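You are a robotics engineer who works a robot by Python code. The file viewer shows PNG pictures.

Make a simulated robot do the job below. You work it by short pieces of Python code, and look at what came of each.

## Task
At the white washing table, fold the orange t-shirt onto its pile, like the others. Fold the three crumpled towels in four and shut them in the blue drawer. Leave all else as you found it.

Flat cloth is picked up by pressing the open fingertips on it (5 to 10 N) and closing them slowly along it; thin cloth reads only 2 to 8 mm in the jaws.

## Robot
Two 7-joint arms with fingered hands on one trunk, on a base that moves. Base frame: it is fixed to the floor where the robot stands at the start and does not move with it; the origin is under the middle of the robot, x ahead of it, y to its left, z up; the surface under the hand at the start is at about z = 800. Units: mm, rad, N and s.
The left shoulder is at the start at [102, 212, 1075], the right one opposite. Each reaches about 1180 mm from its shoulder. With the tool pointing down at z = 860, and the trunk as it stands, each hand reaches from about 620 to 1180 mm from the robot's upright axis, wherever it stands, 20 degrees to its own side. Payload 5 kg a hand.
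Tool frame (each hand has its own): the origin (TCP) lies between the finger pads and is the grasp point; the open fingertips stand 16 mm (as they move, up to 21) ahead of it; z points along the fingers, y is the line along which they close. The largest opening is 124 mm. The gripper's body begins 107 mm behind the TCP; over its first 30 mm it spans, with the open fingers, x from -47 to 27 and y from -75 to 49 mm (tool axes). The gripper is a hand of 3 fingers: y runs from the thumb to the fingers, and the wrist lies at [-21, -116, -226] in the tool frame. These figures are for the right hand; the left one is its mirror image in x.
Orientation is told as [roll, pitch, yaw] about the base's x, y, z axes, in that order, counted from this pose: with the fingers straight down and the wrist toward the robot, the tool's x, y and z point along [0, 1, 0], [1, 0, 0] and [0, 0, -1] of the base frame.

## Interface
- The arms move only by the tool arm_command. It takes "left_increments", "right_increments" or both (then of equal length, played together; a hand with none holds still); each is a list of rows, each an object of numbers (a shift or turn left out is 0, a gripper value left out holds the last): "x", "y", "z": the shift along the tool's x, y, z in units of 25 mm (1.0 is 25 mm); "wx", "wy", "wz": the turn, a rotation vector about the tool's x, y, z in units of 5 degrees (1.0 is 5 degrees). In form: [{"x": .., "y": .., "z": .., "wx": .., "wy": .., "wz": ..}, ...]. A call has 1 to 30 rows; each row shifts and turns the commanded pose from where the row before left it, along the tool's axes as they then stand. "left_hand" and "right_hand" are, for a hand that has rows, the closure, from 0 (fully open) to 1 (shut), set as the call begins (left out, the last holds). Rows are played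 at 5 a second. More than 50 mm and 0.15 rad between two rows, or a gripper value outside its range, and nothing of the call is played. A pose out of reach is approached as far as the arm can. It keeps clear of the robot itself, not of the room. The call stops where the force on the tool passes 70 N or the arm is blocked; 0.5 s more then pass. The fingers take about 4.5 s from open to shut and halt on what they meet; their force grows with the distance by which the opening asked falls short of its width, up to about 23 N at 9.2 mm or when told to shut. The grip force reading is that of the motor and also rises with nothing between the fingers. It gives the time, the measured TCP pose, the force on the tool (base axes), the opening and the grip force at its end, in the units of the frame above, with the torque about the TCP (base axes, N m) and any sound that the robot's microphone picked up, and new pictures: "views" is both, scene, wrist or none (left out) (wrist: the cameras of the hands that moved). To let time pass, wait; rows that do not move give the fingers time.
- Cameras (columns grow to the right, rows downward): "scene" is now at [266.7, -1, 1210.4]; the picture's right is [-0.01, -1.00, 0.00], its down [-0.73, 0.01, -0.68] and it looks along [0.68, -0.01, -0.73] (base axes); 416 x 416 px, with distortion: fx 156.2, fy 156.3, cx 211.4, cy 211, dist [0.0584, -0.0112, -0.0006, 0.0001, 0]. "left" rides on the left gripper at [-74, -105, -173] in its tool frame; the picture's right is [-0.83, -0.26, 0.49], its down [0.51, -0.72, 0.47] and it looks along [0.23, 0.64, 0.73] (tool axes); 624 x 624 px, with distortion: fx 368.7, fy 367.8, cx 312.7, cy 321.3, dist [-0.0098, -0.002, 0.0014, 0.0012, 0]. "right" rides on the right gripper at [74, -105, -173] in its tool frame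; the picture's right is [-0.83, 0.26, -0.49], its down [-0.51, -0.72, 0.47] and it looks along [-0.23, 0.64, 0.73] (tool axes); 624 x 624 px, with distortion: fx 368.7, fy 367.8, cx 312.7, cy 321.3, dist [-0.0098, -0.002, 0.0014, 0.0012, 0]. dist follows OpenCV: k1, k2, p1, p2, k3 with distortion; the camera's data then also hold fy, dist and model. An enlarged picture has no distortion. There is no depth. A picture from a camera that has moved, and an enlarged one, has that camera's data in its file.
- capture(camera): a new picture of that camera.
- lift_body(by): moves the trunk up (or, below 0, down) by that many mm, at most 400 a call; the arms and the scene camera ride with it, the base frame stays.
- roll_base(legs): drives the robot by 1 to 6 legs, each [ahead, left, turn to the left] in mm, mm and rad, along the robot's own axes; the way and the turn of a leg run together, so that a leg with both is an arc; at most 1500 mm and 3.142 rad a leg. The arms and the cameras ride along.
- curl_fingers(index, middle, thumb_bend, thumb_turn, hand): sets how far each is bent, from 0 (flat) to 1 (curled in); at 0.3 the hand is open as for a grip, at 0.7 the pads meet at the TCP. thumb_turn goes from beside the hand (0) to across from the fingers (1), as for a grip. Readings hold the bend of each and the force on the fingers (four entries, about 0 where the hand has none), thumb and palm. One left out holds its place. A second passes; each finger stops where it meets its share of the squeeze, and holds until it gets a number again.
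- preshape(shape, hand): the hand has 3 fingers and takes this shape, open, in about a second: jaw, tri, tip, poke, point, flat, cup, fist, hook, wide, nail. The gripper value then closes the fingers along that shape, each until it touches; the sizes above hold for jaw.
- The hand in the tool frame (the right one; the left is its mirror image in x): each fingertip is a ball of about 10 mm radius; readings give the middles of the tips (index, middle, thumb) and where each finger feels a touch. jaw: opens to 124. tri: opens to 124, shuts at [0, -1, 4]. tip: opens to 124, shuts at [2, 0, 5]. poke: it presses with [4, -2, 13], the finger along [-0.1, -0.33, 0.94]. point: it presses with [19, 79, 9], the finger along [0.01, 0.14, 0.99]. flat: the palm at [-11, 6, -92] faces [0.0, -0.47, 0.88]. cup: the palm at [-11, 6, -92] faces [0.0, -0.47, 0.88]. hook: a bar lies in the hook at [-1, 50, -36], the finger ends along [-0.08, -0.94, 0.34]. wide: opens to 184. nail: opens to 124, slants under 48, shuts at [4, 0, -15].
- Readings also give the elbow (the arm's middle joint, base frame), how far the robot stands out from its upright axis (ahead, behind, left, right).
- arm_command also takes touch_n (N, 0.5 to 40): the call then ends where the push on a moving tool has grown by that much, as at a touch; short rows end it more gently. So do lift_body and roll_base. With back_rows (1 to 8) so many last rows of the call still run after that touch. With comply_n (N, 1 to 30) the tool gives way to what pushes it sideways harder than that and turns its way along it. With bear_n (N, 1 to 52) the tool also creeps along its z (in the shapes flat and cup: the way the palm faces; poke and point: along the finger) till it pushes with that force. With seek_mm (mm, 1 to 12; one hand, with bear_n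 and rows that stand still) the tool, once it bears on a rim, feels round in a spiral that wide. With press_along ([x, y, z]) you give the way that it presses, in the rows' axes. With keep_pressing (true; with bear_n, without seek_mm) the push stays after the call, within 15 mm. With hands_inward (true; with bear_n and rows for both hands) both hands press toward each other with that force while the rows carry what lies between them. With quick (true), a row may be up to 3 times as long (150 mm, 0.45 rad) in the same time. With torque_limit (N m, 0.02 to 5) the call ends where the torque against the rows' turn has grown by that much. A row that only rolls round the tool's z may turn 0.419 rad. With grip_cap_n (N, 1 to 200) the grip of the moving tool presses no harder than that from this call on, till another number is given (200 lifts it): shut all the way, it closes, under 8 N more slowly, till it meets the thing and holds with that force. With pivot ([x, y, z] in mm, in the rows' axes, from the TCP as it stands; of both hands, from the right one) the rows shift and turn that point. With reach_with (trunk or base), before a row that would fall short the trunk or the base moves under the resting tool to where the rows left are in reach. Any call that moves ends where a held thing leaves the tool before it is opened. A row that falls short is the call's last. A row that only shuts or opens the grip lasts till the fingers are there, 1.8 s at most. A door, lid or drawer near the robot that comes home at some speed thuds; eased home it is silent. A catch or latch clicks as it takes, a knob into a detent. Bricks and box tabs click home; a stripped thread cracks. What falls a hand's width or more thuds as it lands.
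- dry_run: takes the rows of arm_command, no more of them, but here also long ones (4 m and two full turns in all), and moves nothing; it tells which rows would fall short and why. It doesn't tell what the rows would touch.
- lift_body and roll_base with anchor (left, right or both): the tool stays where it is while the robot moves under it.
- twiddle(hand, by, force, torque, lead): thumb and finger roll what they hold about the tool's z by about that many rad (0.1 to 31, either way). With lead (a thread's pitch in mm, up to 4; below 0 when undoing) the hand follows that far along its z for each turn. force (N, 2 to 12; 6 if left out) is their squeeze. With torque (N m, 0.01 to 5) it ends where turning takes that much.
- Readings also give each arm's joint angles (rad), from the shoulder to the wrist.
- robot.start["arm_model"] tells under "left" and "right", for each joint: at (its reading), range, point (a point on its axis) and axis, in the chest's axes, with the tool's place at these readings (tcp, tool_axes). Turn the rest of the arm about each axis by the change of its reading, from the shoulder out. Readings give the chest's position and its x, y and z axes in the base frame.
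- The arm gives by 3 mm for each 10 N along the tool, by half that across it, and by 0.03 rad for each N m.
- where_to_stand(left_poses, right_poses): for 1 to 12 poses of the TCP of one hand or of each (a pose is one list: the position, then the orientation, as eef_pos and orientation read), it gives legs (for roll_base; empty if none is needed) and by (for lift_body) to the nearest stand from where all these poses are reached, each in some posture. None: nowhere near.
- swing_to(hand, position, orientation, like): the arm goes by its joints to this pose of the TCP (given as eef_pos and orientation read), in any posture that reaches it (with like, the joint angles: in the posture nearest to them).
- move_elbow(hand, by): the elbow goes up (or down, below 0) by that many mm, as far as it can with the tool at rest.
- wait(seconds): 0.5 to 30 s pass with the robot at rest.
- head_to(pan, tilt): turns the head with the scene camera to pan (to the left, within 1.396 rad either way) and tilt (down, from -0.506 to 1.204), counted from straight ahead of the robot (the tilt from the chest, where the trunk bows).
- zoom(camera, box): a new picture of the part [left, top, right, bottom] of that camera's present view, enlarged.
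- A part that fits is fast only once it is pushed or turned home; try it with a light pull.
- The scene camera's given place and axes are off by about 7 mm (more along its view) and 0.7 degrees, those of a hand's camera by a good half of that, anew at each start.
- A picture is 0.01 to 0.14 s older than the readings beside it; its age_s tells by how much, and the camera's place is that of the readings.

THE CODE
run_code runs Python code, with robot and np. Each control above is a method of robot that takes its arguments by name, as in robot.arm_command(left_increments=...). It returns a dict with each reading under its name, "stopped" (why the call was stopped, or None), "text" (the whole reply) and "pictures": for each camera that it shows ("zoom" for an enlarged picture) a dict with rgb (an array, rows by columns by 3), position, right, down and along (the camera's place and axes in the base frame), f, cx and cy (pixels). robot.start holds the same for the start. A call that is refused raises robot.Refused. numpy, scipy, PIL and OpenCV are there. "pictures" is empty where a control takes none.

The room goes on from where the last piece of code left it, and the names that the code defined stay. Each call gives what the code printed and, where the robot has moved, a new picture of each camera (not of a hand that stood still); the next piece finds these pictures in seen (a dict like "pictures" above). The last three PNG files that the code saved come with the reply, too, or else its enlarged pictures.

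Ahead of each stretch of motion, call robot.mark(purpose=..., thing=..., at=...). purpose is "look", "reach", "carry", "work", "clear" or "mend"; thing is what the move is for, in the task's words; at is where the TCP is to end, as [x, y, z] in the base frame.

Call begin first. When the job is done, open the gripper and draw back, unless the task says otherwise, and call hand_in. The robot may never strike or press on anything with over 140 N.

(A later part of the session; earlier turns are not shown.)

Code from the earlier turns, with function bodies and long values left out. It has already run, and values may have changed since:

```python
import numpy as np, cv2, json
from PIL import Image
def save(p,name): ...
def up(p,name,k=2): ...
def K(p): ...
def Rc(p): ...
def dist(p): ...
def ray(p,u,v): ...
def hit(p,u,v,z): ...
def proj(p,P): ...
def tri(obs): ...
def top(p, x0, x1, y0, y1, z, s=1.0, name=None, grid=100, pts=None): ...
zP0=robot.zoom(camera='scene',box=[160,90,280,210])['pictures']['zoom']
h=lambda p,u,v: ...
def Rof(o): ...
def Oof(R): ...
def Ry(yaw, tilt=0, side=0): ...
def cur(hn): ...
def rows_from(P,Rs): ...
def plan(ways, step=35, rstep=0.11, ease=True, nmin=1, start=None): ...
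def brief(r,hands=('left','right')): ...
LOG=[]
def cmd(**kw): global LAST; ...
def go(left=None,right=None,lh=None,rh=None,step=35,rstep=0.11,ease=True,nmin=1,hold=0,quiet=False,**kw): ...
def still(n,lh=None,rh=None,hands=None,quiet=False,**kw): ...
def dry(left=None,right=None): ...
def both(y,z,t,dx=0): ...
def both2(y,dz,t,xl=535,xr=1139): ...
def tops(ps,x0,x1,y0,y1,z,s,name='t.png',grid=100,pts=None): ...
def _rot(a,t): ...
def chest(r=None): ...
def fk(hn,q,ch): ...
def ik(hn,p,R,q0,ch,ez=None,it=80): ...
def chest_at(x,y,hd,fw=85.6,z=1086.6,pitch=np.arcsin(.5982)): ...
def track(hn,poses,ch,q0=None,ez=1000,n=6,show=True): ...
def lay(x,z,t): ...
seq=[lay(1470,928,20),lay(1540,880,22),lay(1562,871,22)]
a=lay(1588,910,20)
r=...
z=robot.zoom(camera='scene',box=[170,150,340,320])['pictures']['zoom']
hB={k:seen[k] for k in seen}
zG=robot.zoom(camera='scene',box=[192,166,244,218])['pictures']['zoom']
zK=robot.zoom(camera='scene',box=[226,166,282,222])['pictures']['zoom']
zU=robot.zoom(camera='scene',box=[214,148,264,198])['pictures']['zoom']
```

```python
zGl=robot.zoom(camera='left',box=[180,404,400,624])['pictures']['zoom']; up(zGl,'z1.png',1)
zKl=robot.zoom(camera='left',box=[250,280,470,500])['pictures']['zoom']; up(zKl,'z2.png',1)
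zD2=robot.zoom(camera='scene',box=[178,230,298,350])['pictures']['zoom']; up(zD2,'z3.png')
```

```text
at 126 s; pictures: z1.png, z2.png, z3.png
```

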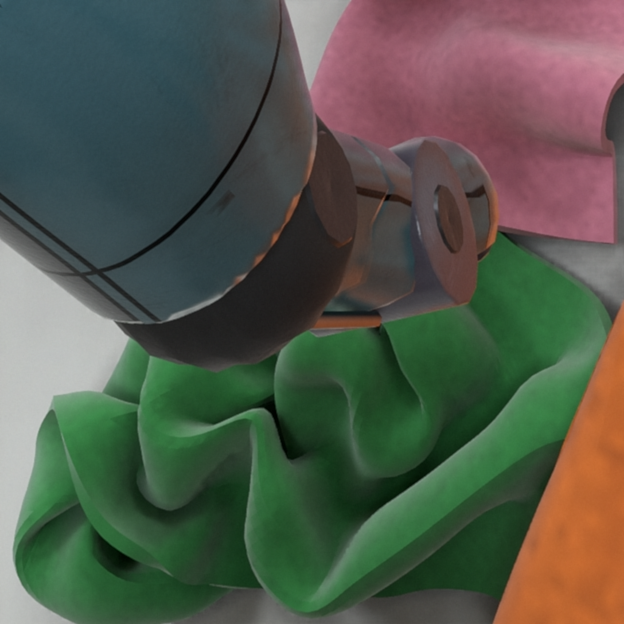

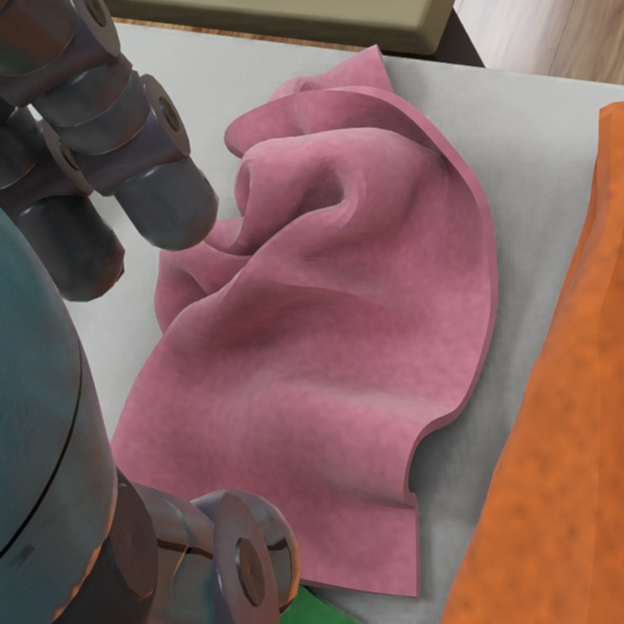

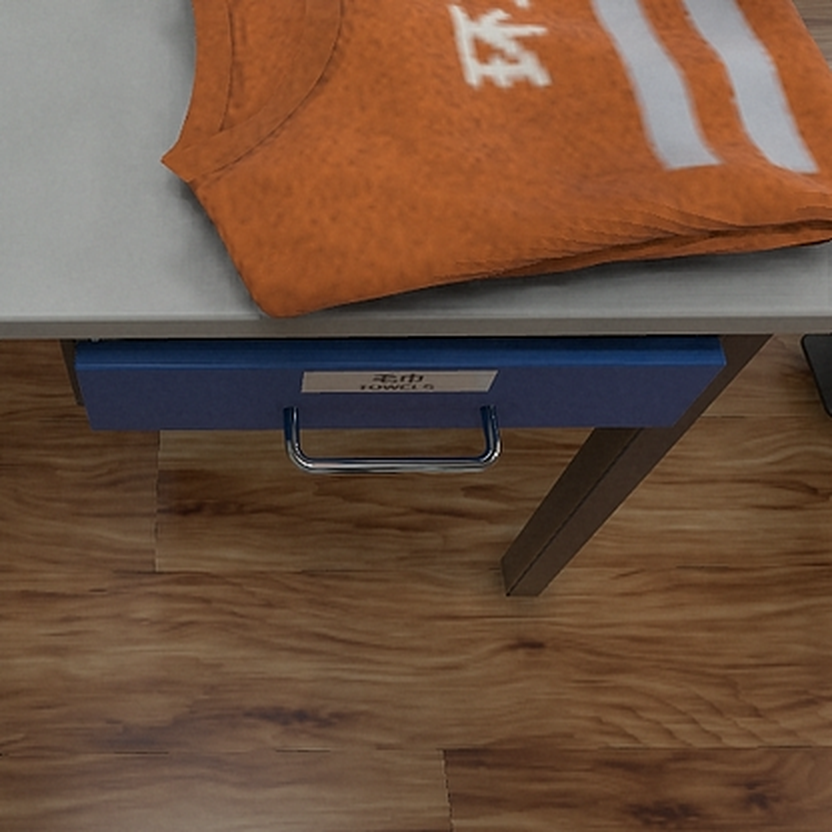

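```python
def mk(p,pts,name,k=2,labels=None):
    im=np.array(Image.fromarray(np.asarray(p['rgb']).astype(np.uint8)).resize((p['rgb'].shape[1]*k,p['rgb'].shape[0]*k),Image.LANCZOS))
    for i,(u,v) in enumerate(proj(p,pts)):
        c=(int((u+.5)*k),int((v+.5)*k))
        if abs(c[0])<5000 and abs(c[1])<5000:
            cv2.circle(im,c,4,(255,255,0),1,cv2.LINE_AA); cv2.putText(im,str(i if labels is None else labels[i]),(c[0]+5,c[1]-5),0,.5,(255,255,0),1,cv2.LINE_AA)
    if name: Image.fromarray(im).save(name)
    return im
def crop(p,P,rad,out=600,pts=None):
    # enlarged crop of a picture round the 3D point P
    u,v=proj(p,P)[0]; d=np.linalg.norm(np.array(P)-p['position']); r_=rad*p['f']/d
    M=np.array([[out/(2*r_),0,-(u-r_)*out/(2*r_)],[0,out/(2*r_),-(v-r_)*out/(2*r_)]])
    im=cv2.warpAffine(np.asarray(p['rgb']).astype(np.uint8),M,(out,out),flags=cv2.INTER_CUBIC)
    if pts is not None:
        for i,q in enumerate(proj(p,pts)):
            c=M@np.r_[q,1]; c=(int(c[0]),int(c[1]))
            if abs(c[0])<5000 and abs(c[1])<5000:
                cv2.circle(im,c,4,(255,255,0),1,cv2.LINE_AA); cv2.putText(im,str(i),(c[0]+5,c[1]-5),0,.5,(255,255,0),1,cv2.LINE_AA)
    return im
def epi(p,u,v,zs): return np.array([hit(p,u,v,z) for z in zs])
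X,res=tri([h(zG,313,207),(zGl,55,397)]); print(X,res)
e1=epi(zG,252/2,290/2,[830,840,850,860,870]); e2=epi(zG,170/2,240/2,[830,840,850,860,870])
pts=np.vstack([X,e1,e2]); print(pts.round())
ims=[crop(p,[1255,60,835],110,pts=pts) for p in (zG,zGl,zP0)]
Image.fromarray(np.hstack(ims)).save('t.png')
olds=[(i,k,x['pictures'][k]) for i,x in enumerate(LOG) for k in x['pictures'] if k!='scene']
c=[(np.linalg.norm(p['position']-X).round(),i,k) for i,k,p in olds if (lambda q:30<q[0]<600 and 30<q[1]<600)(proj(p,X)[0])]; print(sorted(c))
sel=[LOG[i]['pictures'][k] for _,i,k in sorted(c)[:8]]
ims=[crop(p,[1255,60,835],110,450,pts=pts[:1]) for p in sel]
Image.fromarray(np.vstack([np.hstack(ims[:4]),np.hstack(ims[4:8])])).save('t2.png')
```

```text
[1258.72575882   92.03917201  863.68992559] [4.3 4.3]
[[1259.   92.  864.]
 [1240.   85.  830.]
 [1241.   71.  840.]
 [1241.   58.  850.]
 [1241.   44.  860.]
 [1242.   30.  870.]
 [1211.  115.  830.]
 [1212.  101.  840.]
 [1213.   86.  850.]
 [1214.   72.  860.]
 [1215.   58.  870.]]
[(np.float64(254.0), 13, 'right'), (np.float64(304.0), 8, 'right'), (np.float64(392.0), 15, 'right'), (np.float64(393.0), 4, 'right'), (np.float64(410.0), 3, 'right'), (np.float64(411.0), 1, 'right'), (np.float64(473.0), 25, 'left'), (np.float64(484.0), 6, 'right'), (np.float64(503.0), 12, 'right'), (np.float64(554.0), 17, 'left'), (np.float64(636.0), 22, 'right'), (np.float64(637.0), 19, 'left'), (np.float64(692.0), 25, 'right'), (np.float64(700.0), 23, 'right')]
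at 126 s; pictures: t.png, t2.png
```

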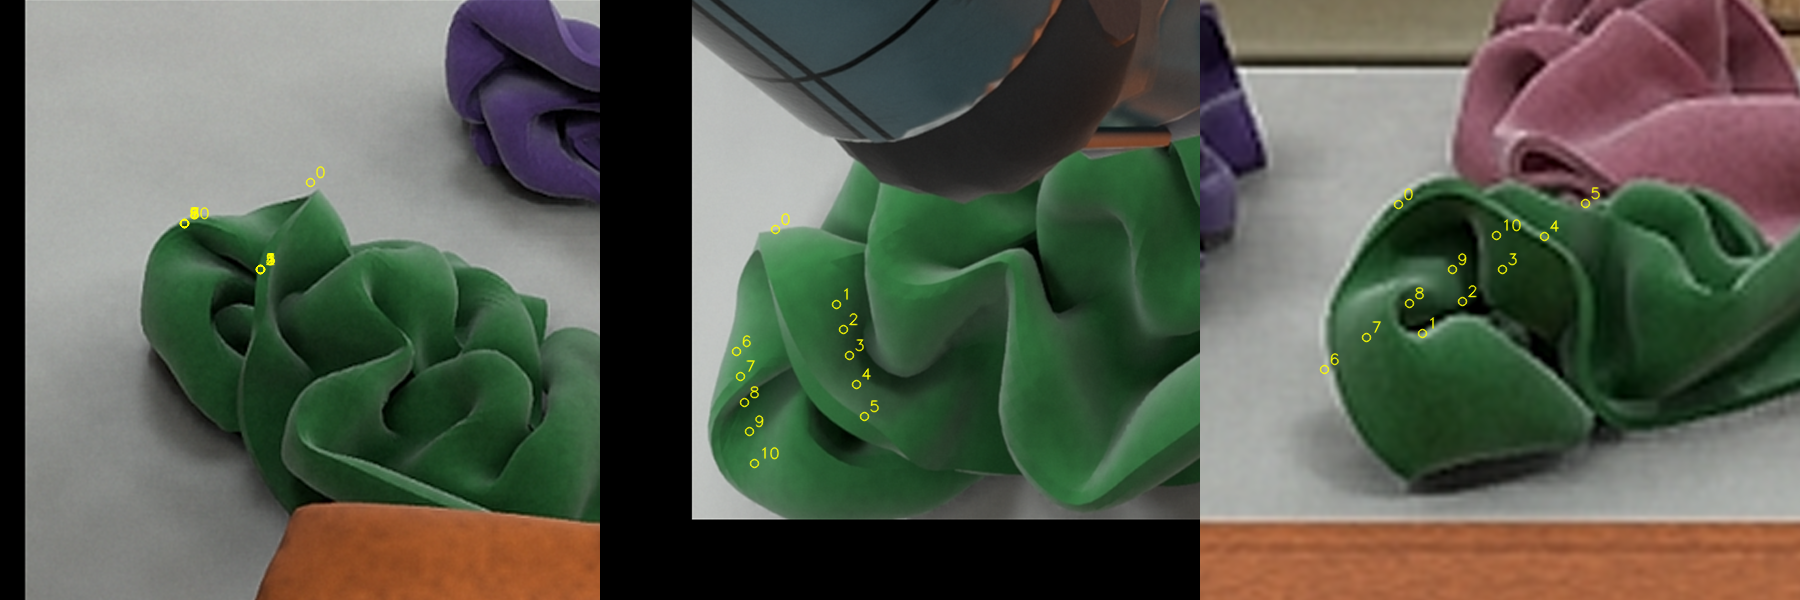

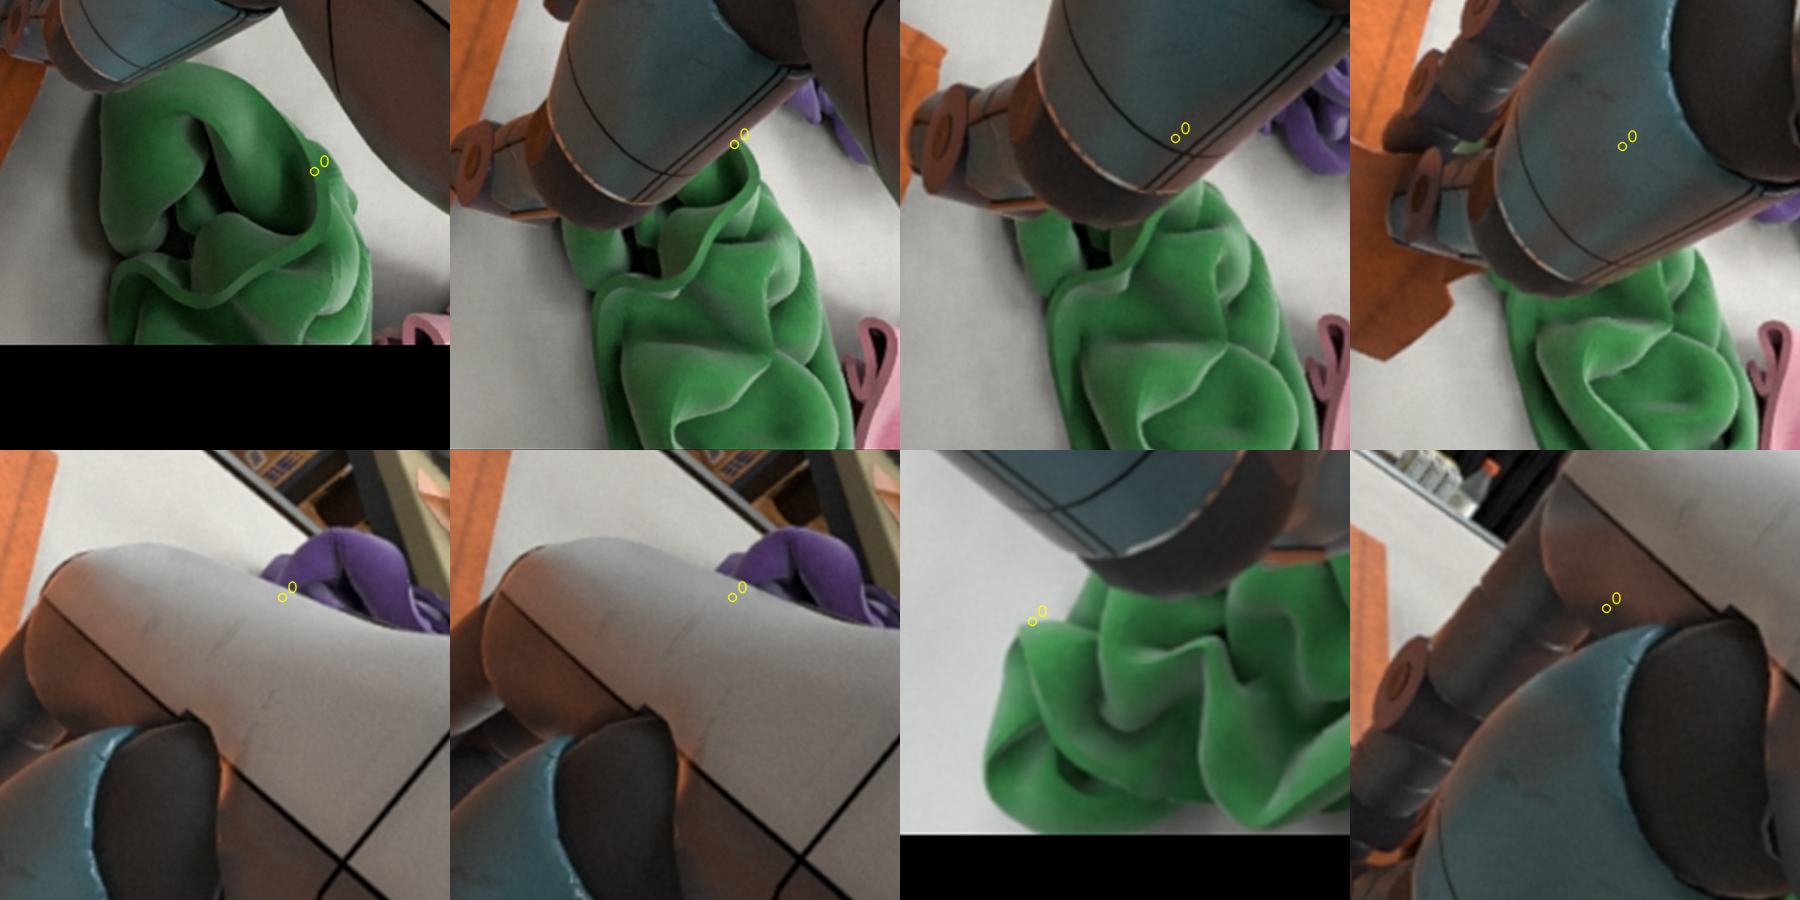

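```python
tops([zKl,hB['left']],1330,1650,-130,130,804,2.5,grid=50)
print(hit(zKl,417,596,804),hit(zKl,376,45,810), hit(zKl,300,585,804))
```

```text
[1391.10307666  -65.60444961  804.        ] [1610.00113353   33.03549148  810.        ] [1376.51769069  -21.82925231  804.        ]
at 126 s; pictures: t.png
```

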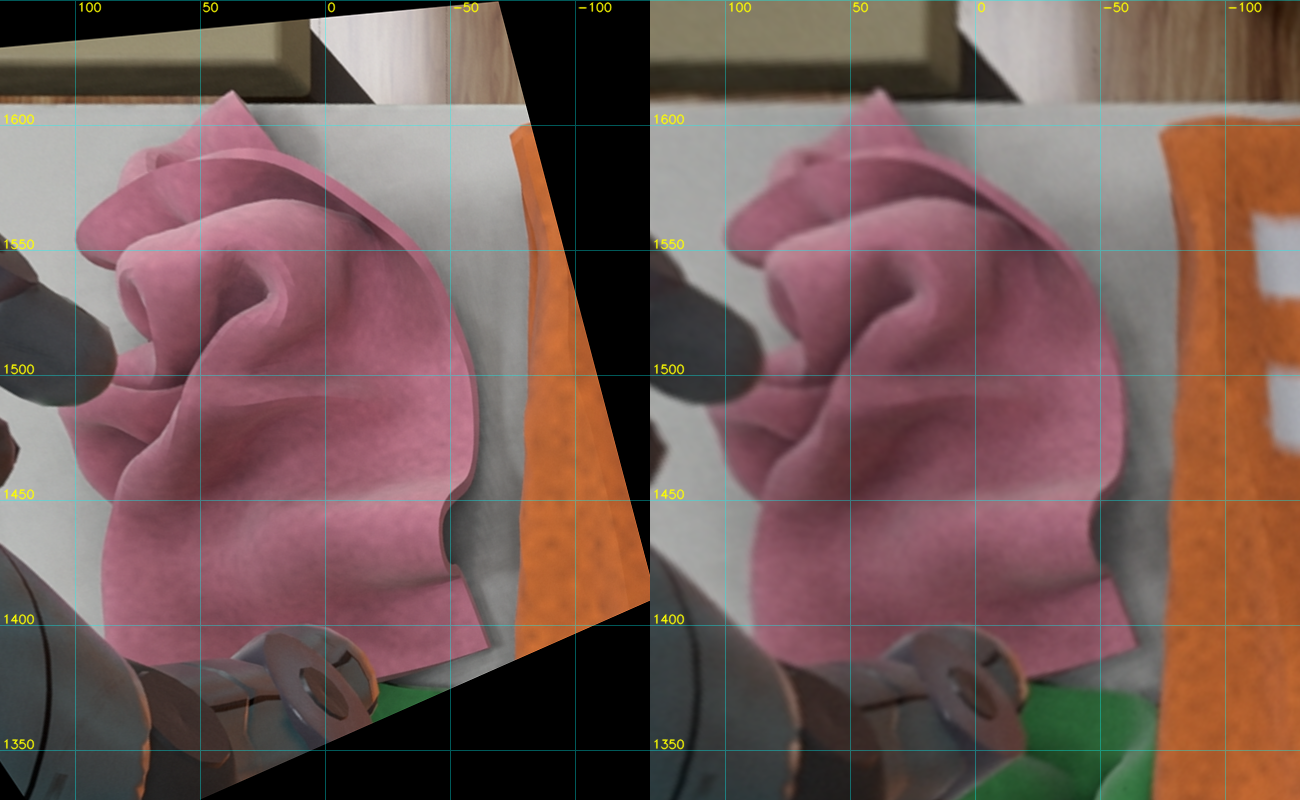

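```python
robot.mark(purpose='reach',thing='pink towel',at=[1428,-36,824])
r=go([([1427,-40,930],Ry(14)),([1428,-36,870],Ry(10)),([1428,-36,838],Ry(10))],lh=0.66,step=25)
r=still(9,hands=['left'],bear_n=7,views='wrist')
z=robot.zoom(camera='left',box=[180,260,460,540])['pictures']['zoom']; up(z,'z1.png',1)
```

```text
t=128.9 stopped=None
 left pos [1426.6, -36.5, 838.2] ori [-0.003, 0.002, 0.182] F [-0.2, 0.1, -0.1] w 42.8 grip 0.0 ff [0.0, 0.0, 0.0, 0.1, 0.0, 0.1]
    q [1.79, 0.23, -1.37, 1.19, 1.57, -1.01, -0.55] elbow [974.1, -326.0, 1070.1]
 left joints allow a turn about the tool's z of: [1.047, -3.142]
t=131.2 stopped=None
 left pos [1427.1, -35.9, 823.2] ori [0.001, -0.005, 0.182] F [-0.1, 0.7, 5.4] w 43.0 grip 0.1 ff [0.1, 0.1, 0.0, 0.0, 0.0, 0.1]
    q [1.77, 0.22, -1.36, 1.18, 1.56, -1.0, -0.56] elbow [975.9, -328.0, 1060.8]
 left joints allow a turn about the tool's z of: [1.047, -3.142]
at 131 s; pictures: scene, left, z1.png
```

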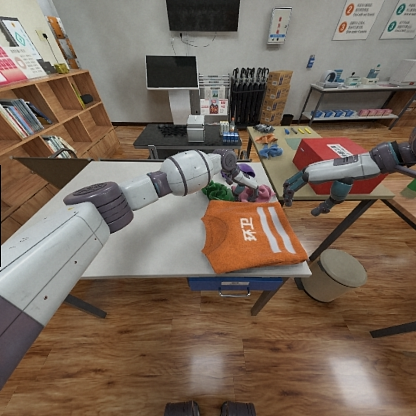

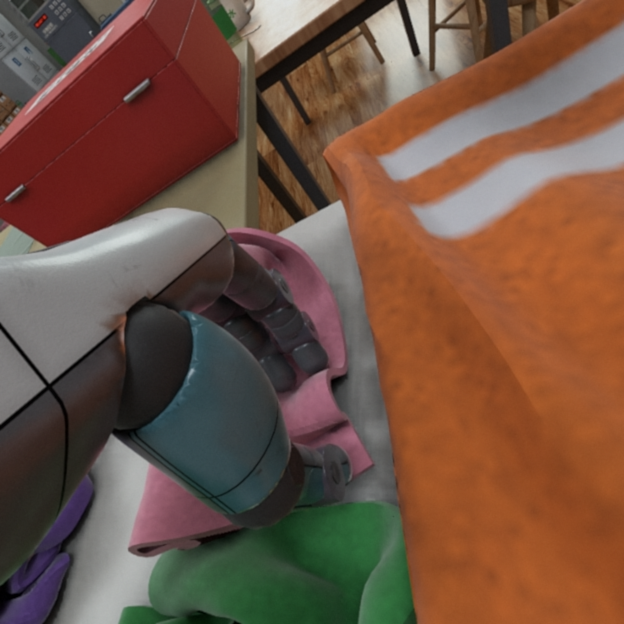

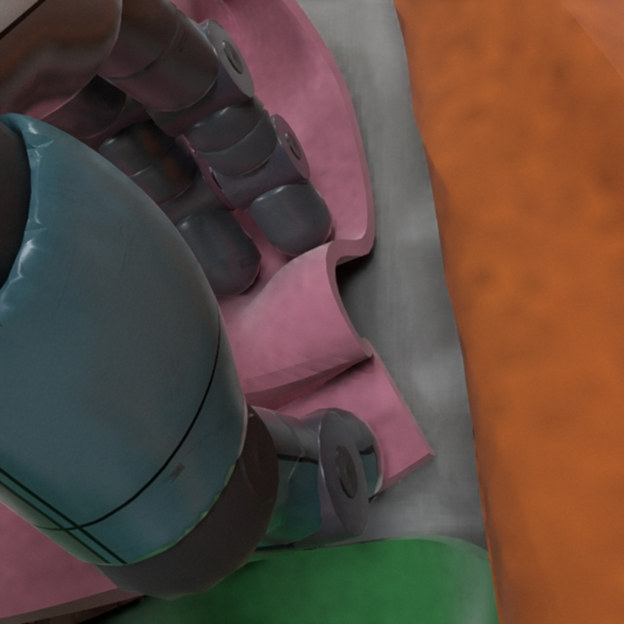

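```python
robot.mark(purpose='work',thing='pink towel',at=[1428,-36,822])
r=still(10,lh=1,bear_n=7)
robot.mark(purpose='carry',thing='pink towel',at=[1400,0,1200])
r=go([([1430,-30,870],Ry(10)),([1450,0,1020],Ry(25,8)),([1420,0,1200],Ry(50,20))],step=28,views='both')
z=robot.zoom(camera='scene',box=[180,70,330,220])['pictures']['zoom']; up(z,'z1.png')
```

```text
t=135.4 stopped=None
 left pos [1427.4, -36.3, 821.6] ori [0.0, -0.002, 0.182] F [0.7, 0.1, 7.0] w 0.0 grip 23.2 ff [0.0, 0.1, 0.0, 0.1, 0.1, 0.0]
    q [1.77, 0.22, -1.36, 1.18, 1.56, -1.0, -0.56] elbow [977.0, -328.0, 1060.1]
 left joints allow a turn about the tool's z of: [1.047, -3.142]
t=139.0 stopped=None
 left pos [1421.4, 0.6, 1196.0] ori [0.002, -0.342, 0.864] F [0.1, 0.5, -1.0] w 0.0 grip 23.1 ff [0.0, 0.1, 0.0, 0.1, 0.1, 0.0]
    q [2.12, 0.36, -1.26, 1.52, 1.12, -1.01, 0.53] elbow [912.4, -321.0, 1231.0]
 left joints allow a turn about the tool's z of: [2.094, -2.967]
at 139 s; pictures: scene, left, z1.png
```

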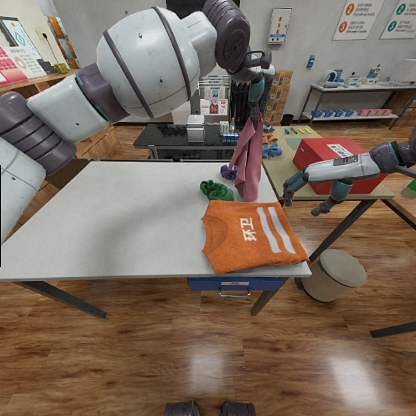

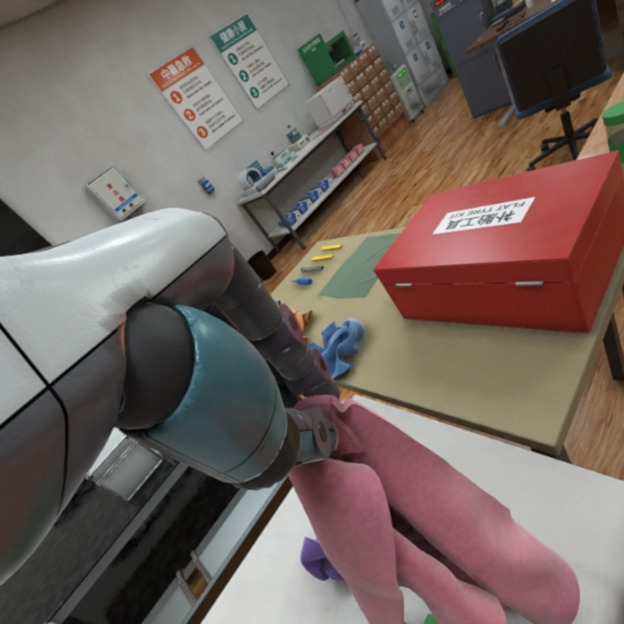

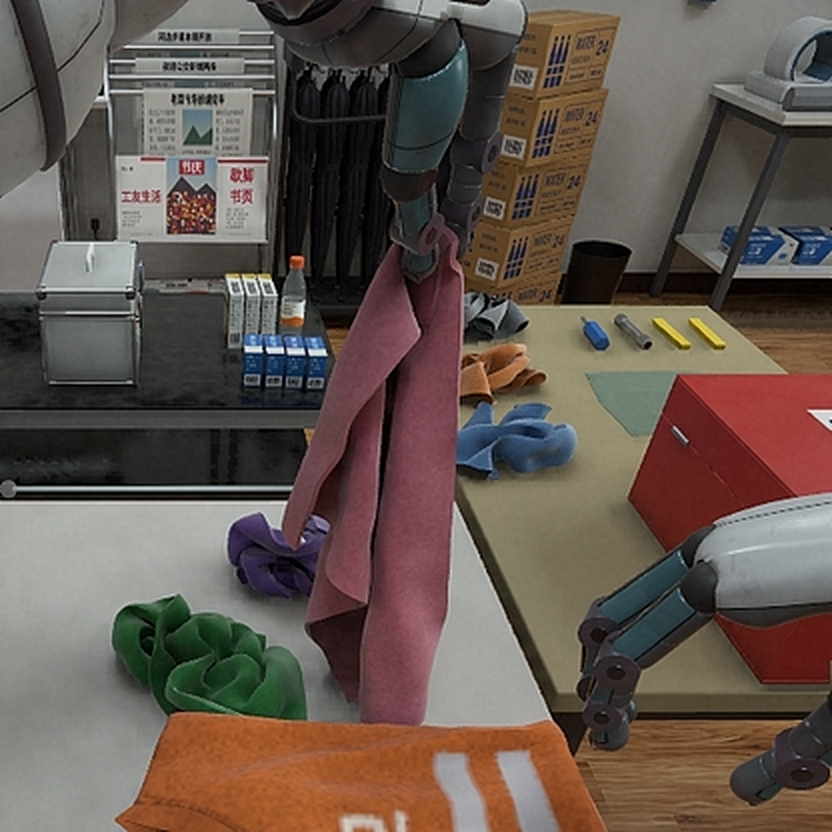

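```python
robot.mark(purpose='carry',thing='pink towel',at=[930,-80,1335])
wl=[([1400,-5,1310],Ry(58,30)),([1300,-40,1340],Ry(68,35)),([1130,-80,1335],Ry(80,35))]
dry(wl)
r=go(wl,step=28,quiet=True)
r=robot.roll_base(legs=[[0,200,0]]); LAST=r; brief(r); print(r['robot x, y, heading'])
z=robot.zoom(camera='scene',box=[110,50,280,220])['pictures']['zoom']; up(z,'z1.png')
```

```text
every row is in reach
left fingertips at the last pose, as now bent (base frame): [[1140.0, -73.0, 1333.0], [1117.0, -70.0, 1335.0], [1127.0, -90.0, 1323.0]]
t=146.8 stopped=None
 left pos [929.9, -80.7, 1333.5] ori [0.002, -0.609, 1.396] F [0.0, 1.6, -0.6] w 0.0 grip 23.1 ff [0.0, 0.0, 0.0, 0.0, 0.0, 0.0]
    q [2.22, 0.87, -1.14, 2.04, 0.84, -1.29, 0.99] elbow [503.1, -451.9, 1260.0]
 right pos [1330.1, -288.6, 1030.0] ori [0.002, -0.093, 2.613] F [-0.1, 0.1, 0.4] w 52.5 grip 0.0 ff [0.0, 0.1, 0.0, 0.1, 0.0, 0.0]
    q [1.06, 1.18, -0.26, 2.2, 1.66, -1.3, -0.26] elbow [1709.8, -652.9, 1056.9]
[1059.5, -860.6, 1.569]
at 147 s; pictures: scene, right, left, z1.png
```

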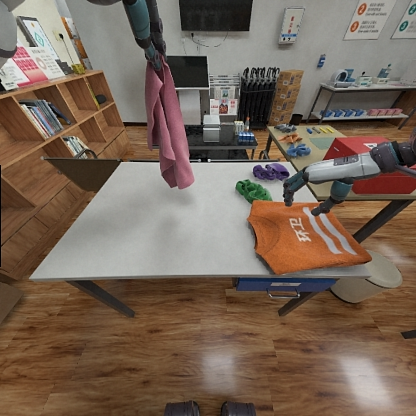

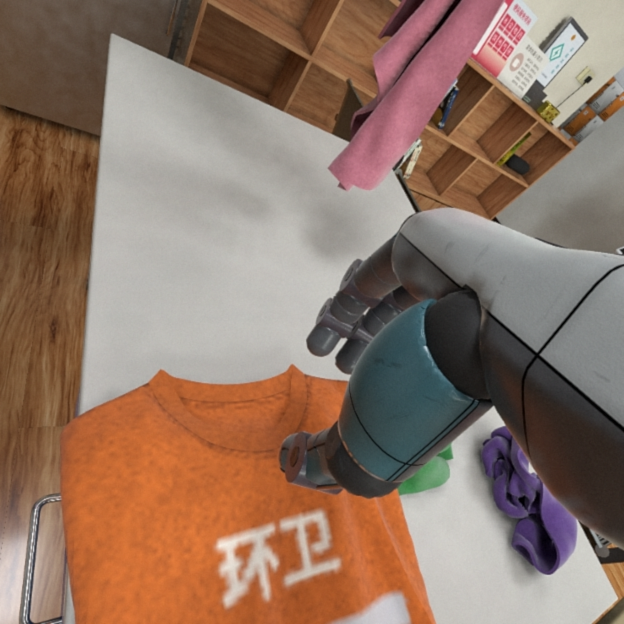

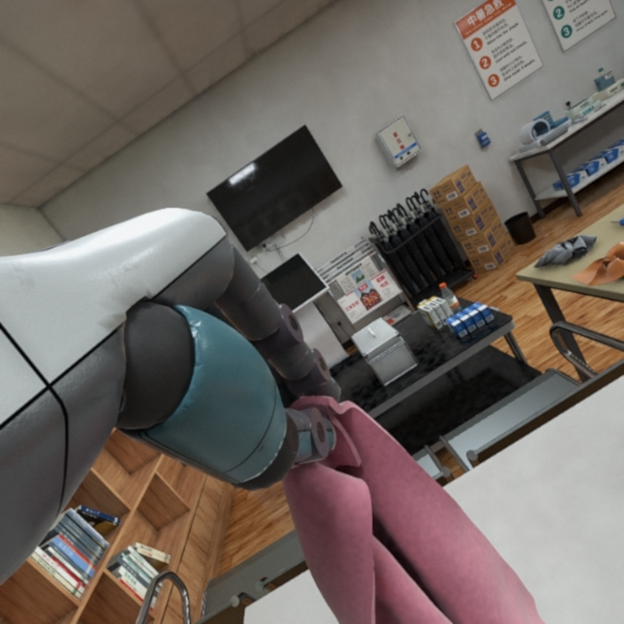

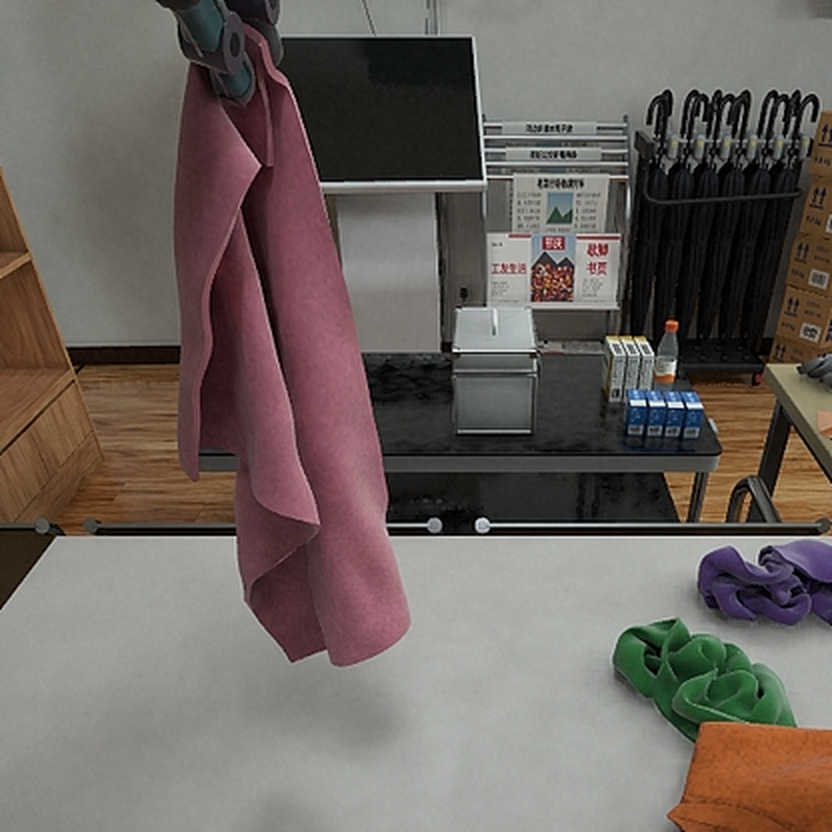

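```python
zs1=robot.zoom(camera='scene',box=[125,110,215,200])['pictures']['zoom']; up(zs1,'z1.png')
zr1=robot.zoom(camera='right',box=[300,0,520,220])['pictures']['zoom']; up(zr1,'z2.png',1)
def hity(p,u,v,y):
    o,d=ray(p,u,v); return o+d*(y-o[1])/d[1]
for u,v in [(197,478),(292,662),(335,667),(410,625),(318,524),(262,165)]: print(hity(z,u/2,v/2,-90).round())
```

```text
[ 850.  -90. 1101.]
[887. -90. 938.]
[923. -90. 933.]
[992. -90. 976.]
[ 930.  -90. 1066.]
[ 934.  -90. 1277.]
at 152 s; pictures: z1.png, z2.png
```

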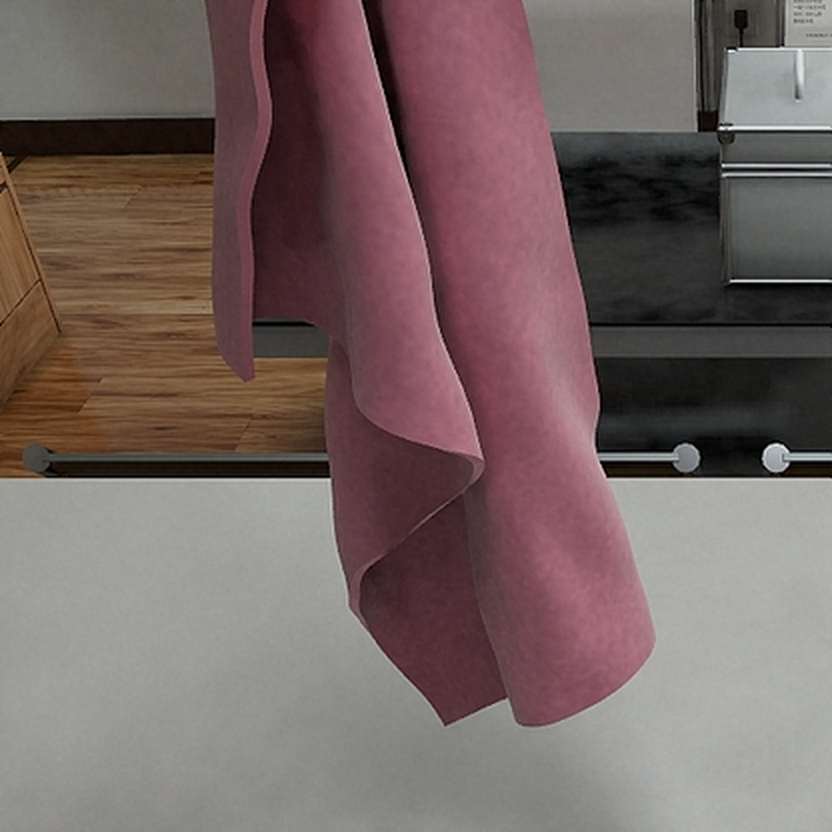

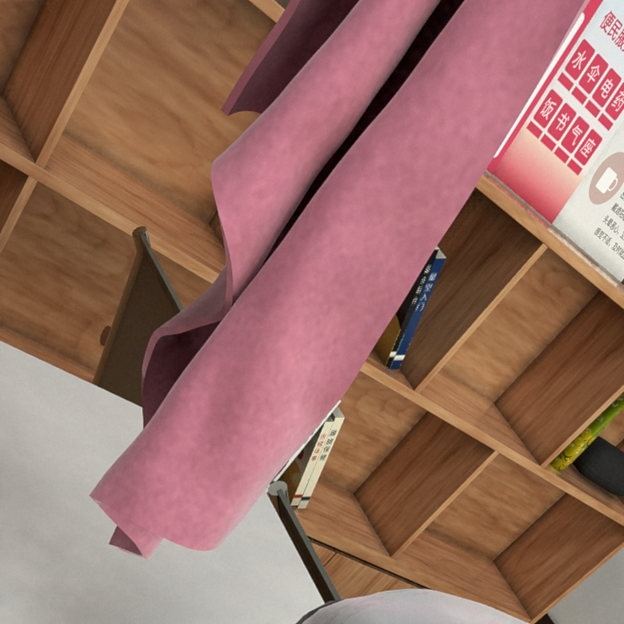

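```python
print('B',tri([h(zs1,248,380),(zr1,227,114)]))
print('diag',tri([h(zs1,445,725),(zr1,110,545)]))
print('flute',tri([h(zs1,478,462),(zr1,213,163)]))
print('flute2',tri([h(zs1,540,725),(zr1,92,495)]))
zl1=robot.zoom(camera='left',box=[250,360,514,624])['pictures']['zoom']; up(zl1,'z1.png',1)
```

```text
B (array([ 860.93846421, -107.81512466, 1110.90100247]), array([5.5, 5.5]))
diag (array([881.15464378, -29.46055048, 891.94054654]), array([4.9, 4.9]))
flute (array([ 950.96504752, -154.57966779, 1106.07764844]), array([7.6, 7.6]))
flute2 (array([ 946.55857865, -107.80703311,  953.15417782]), array([5.1, 5.1]))
at 153 s; pictures: z1.png
```

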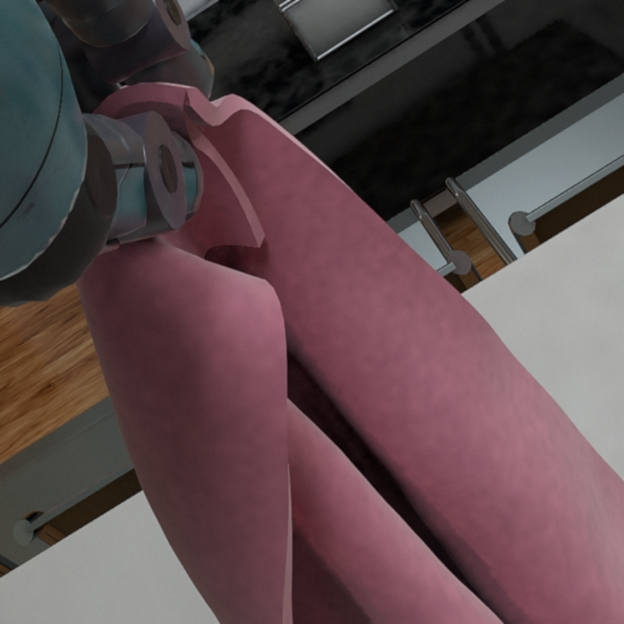

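```python
robot.mark(purpose='work',thing='pink towel',at=[860,-260,950])
wl=[([925,30,1300],Ry(78,28)),([915,75,1235],Ry(75,22)),([890,-70,1100],Ry(68,18)),([860,-260,950],Ry(55,15))]
wr=[([1310,-270,1035],Ry(152,5)),([1280,-240,1040],Ry(155,4)),([1230,-170,1040],Ry(160,2)),([1160,-50,1020],Ry(170,0))]
dry(wl,wr)
r=go(wl,wr,step=24,views='both')
z=robot.zoom(camera='scene',box=[120,130,270,280])['pictures']['zoom']; up(z,'z1.png')
tops([z,r['pictures']['right']],650,1200,-300,300,806,1.3,grid=50)
```

```text
every row is in reach
left fingertips at the last pose, as now bent (base frame): [[872.0, -258.0, 946.0], [853.0, -244.0, 948.0], [851.0, -268.0, 943.0]]
right fingertips at the last pose, as now bent (base frame): [[1124.0, -52.0, 1016.0], [1128.0, -28.0, 1015.0], [1197.0, -57.0, 1017.0]]
t=159.2 stopped=None
 left pos [860.3, -260.6, 949.5] ori [-0.003, -0.265, 0.96] F [0.0, 0.4, -0.5] w 0.0 grip 23.0 ff [0.0, 0.1, 0.0, 0.0, 0.0, 0.0]
    q [1.71, 1.36, -1.33, 2.38, 0.93, -0.72, 0.64] elbow [387.9, -650.0, 1158.9]
 right pos [1161.0, -49.8, 1019.4] ori [-0.002, 0.0, 2.964] F [-0.1, -0.2, 0.2] w 52.5 grip 0.0 ff [0.0, 0.1, 0.0, 0.0, 0.0, 0.0]
    q [1.64, 0.51, -0.71, 1.47, 1.47, -1.59, -0.64] elbow [1484.9, -383.1, 1039.0]
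 left joints allow a turn about the tool's z of: [3.665, -2.094] | right joints allow a turn about the tool's z of: [3.84, -2.269]
at 159 s; pictures: scene, right, left, z1.png, t.png
```

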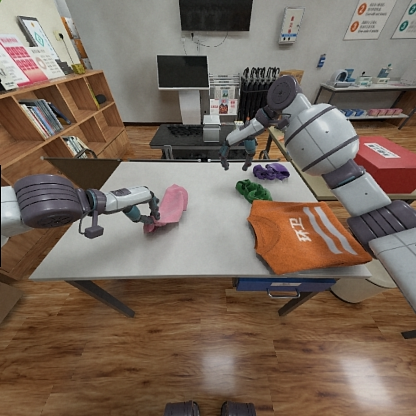

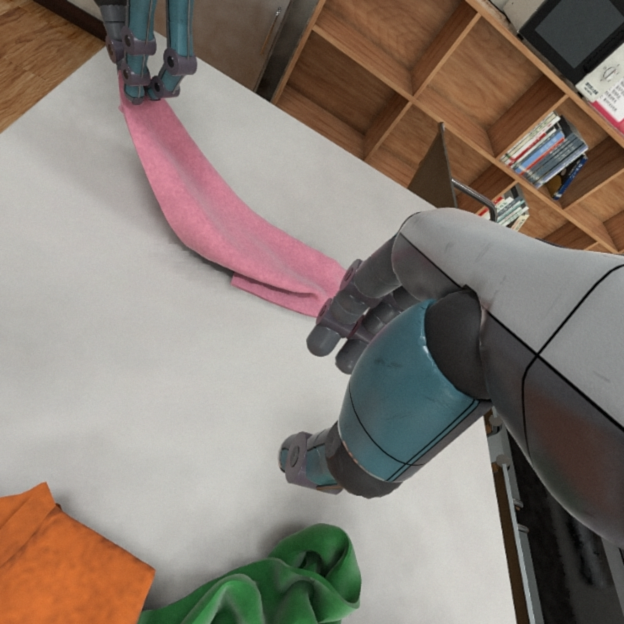

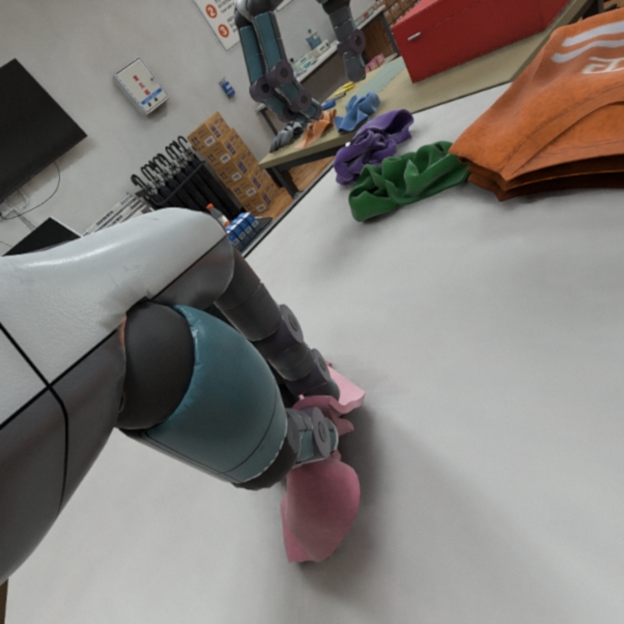

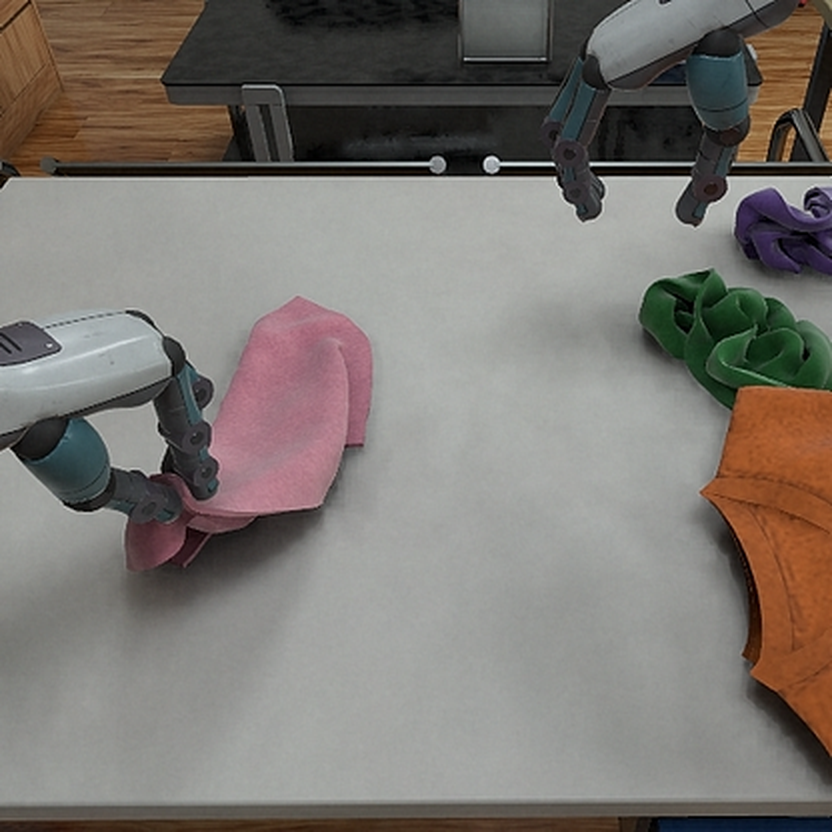

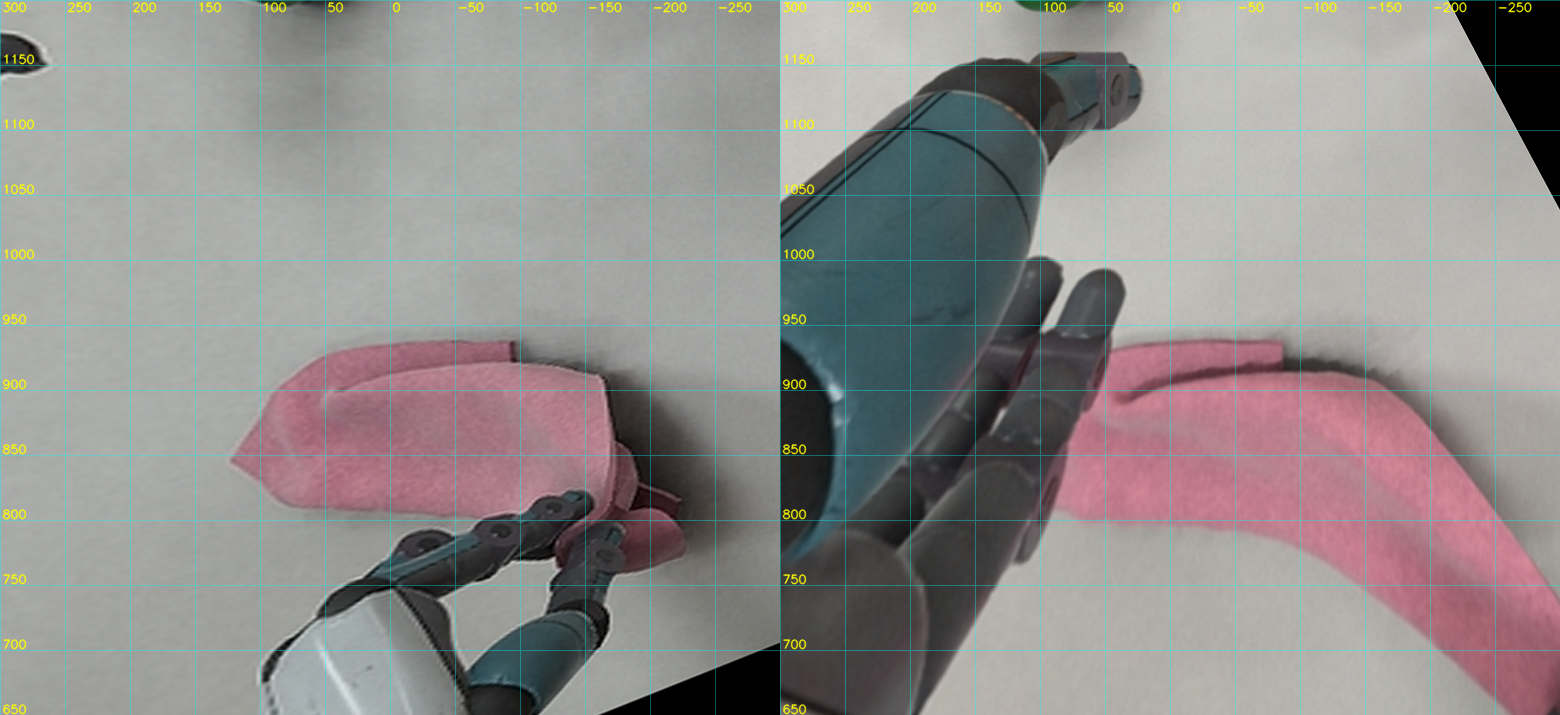

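```python
zs1=robot.zoom(camera='scene',box=[148,178,204,234])['pictures']['zoom']; up(zs1,'z1.png')
zr1=robot.zoom(camera='right',box=[160,170,360,370])['pictures']['zoom']; up(zr1,'z2.png',1)
```

```text
at 159 s; pictures: z1.png, z2.png
```

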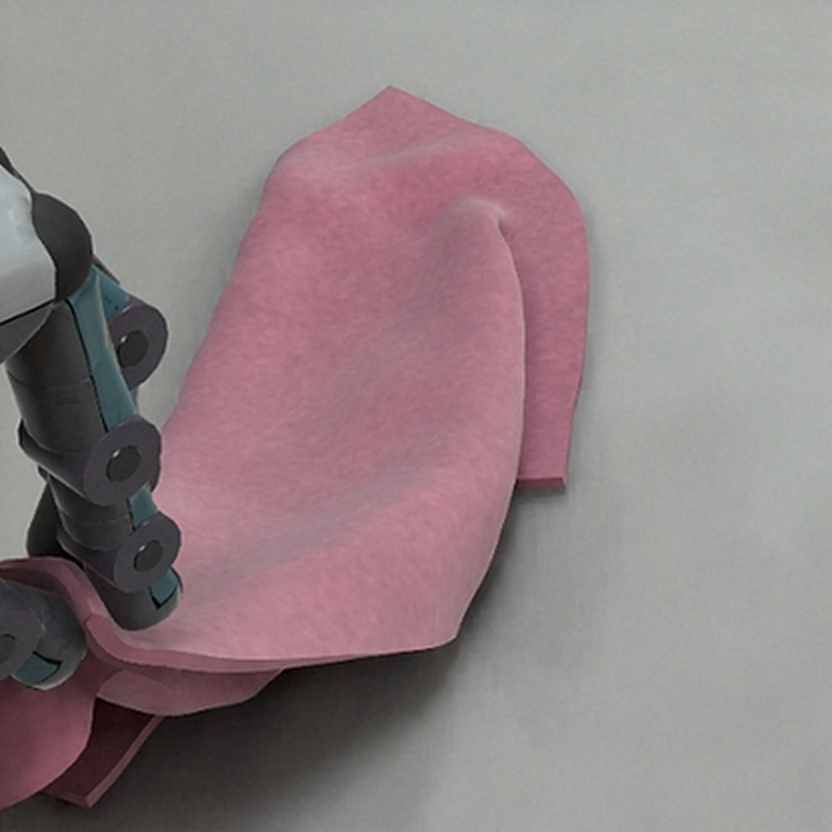

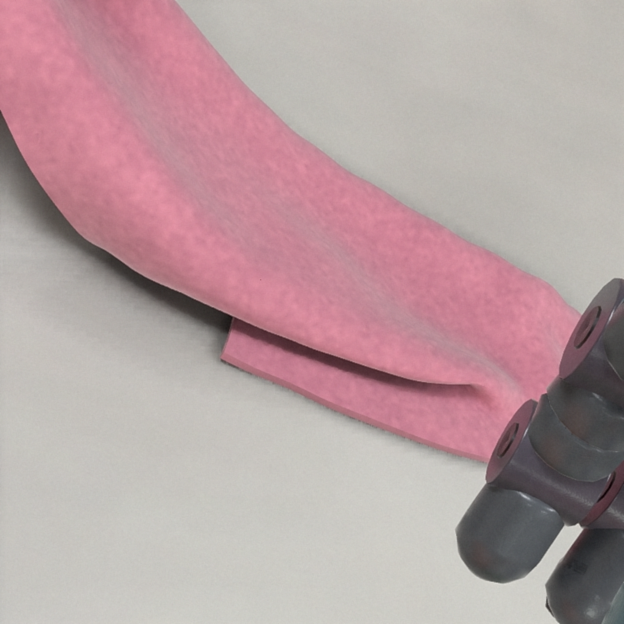

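```python
robot.mark(purpose='reach',thing='pink towel',at=[925,-55,900])
wl=[([770,-225,945],Ry(42,10)),([655,-165,925],Ry(25,5))]
wr=[([1060,-60,980],Ry(135,0)),([945,-70,915],Ry(95,0))]
dry(wl,wr)
r=go(wl,wr,step=24,rh=0.66,views='both')
z=robot.zoom(camera='scene',box=[70,140,220,290])['pictures']['zoom']; up(z,'z1.png')
tops([z,r['pictures']['right'],r['pictures']['left']],600,1050,-300,200,806,1.2,grid=50)
```

```text
every row is in reach
left fingertips at the last pose, as now bent (base frame): [[665.0, -169.0, 921.0], [656.0, -148.0, 923.0], [642.0, -169.0, 921.0]]
right fingertips at the last pose, as now bent (base frame): [[934.0, -36.0, 911.0], [958.0, -34.0, 910.0], [948.0, -108.0, 912.0]]
t=162.7 stopped=None
 left pos [655.3, -165.6, 926.1] ori [0.002, -0.082, 0.436] F [-0.1, 0.1, -0.4] w 0.0 grip 23.3 ff [0.0, 0.1, 0.1, 0.0, 0.0, 0.0]
    q [1.77, 1.31, -1.31, 1.69, 2.04, -1.03, -0.92] elbow [395.2, -626.0, 1162.0]
 right pos [944.7, -71.3, 915.4] ori [0.002, 0.0, 1.66] F [-0.2, -0.1, 0.2] w 43.3 grip 0.1 ff [0.1, 0.0, 0.1, 0.0, 0.0, 0.1]
    q [1.52, 0.2, -0.98, 1.68, 0.44, -1.67, 0.92] elbow [1338.0, -369.9, 965.2]
 left joints allow a turn about the tool's z of: [2.443, -3.316] | right joints allow a turn about the tool's z of: [2.094, -3.665]
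at 163 s; pictures: scene, right, left, z1.png, t.png
```

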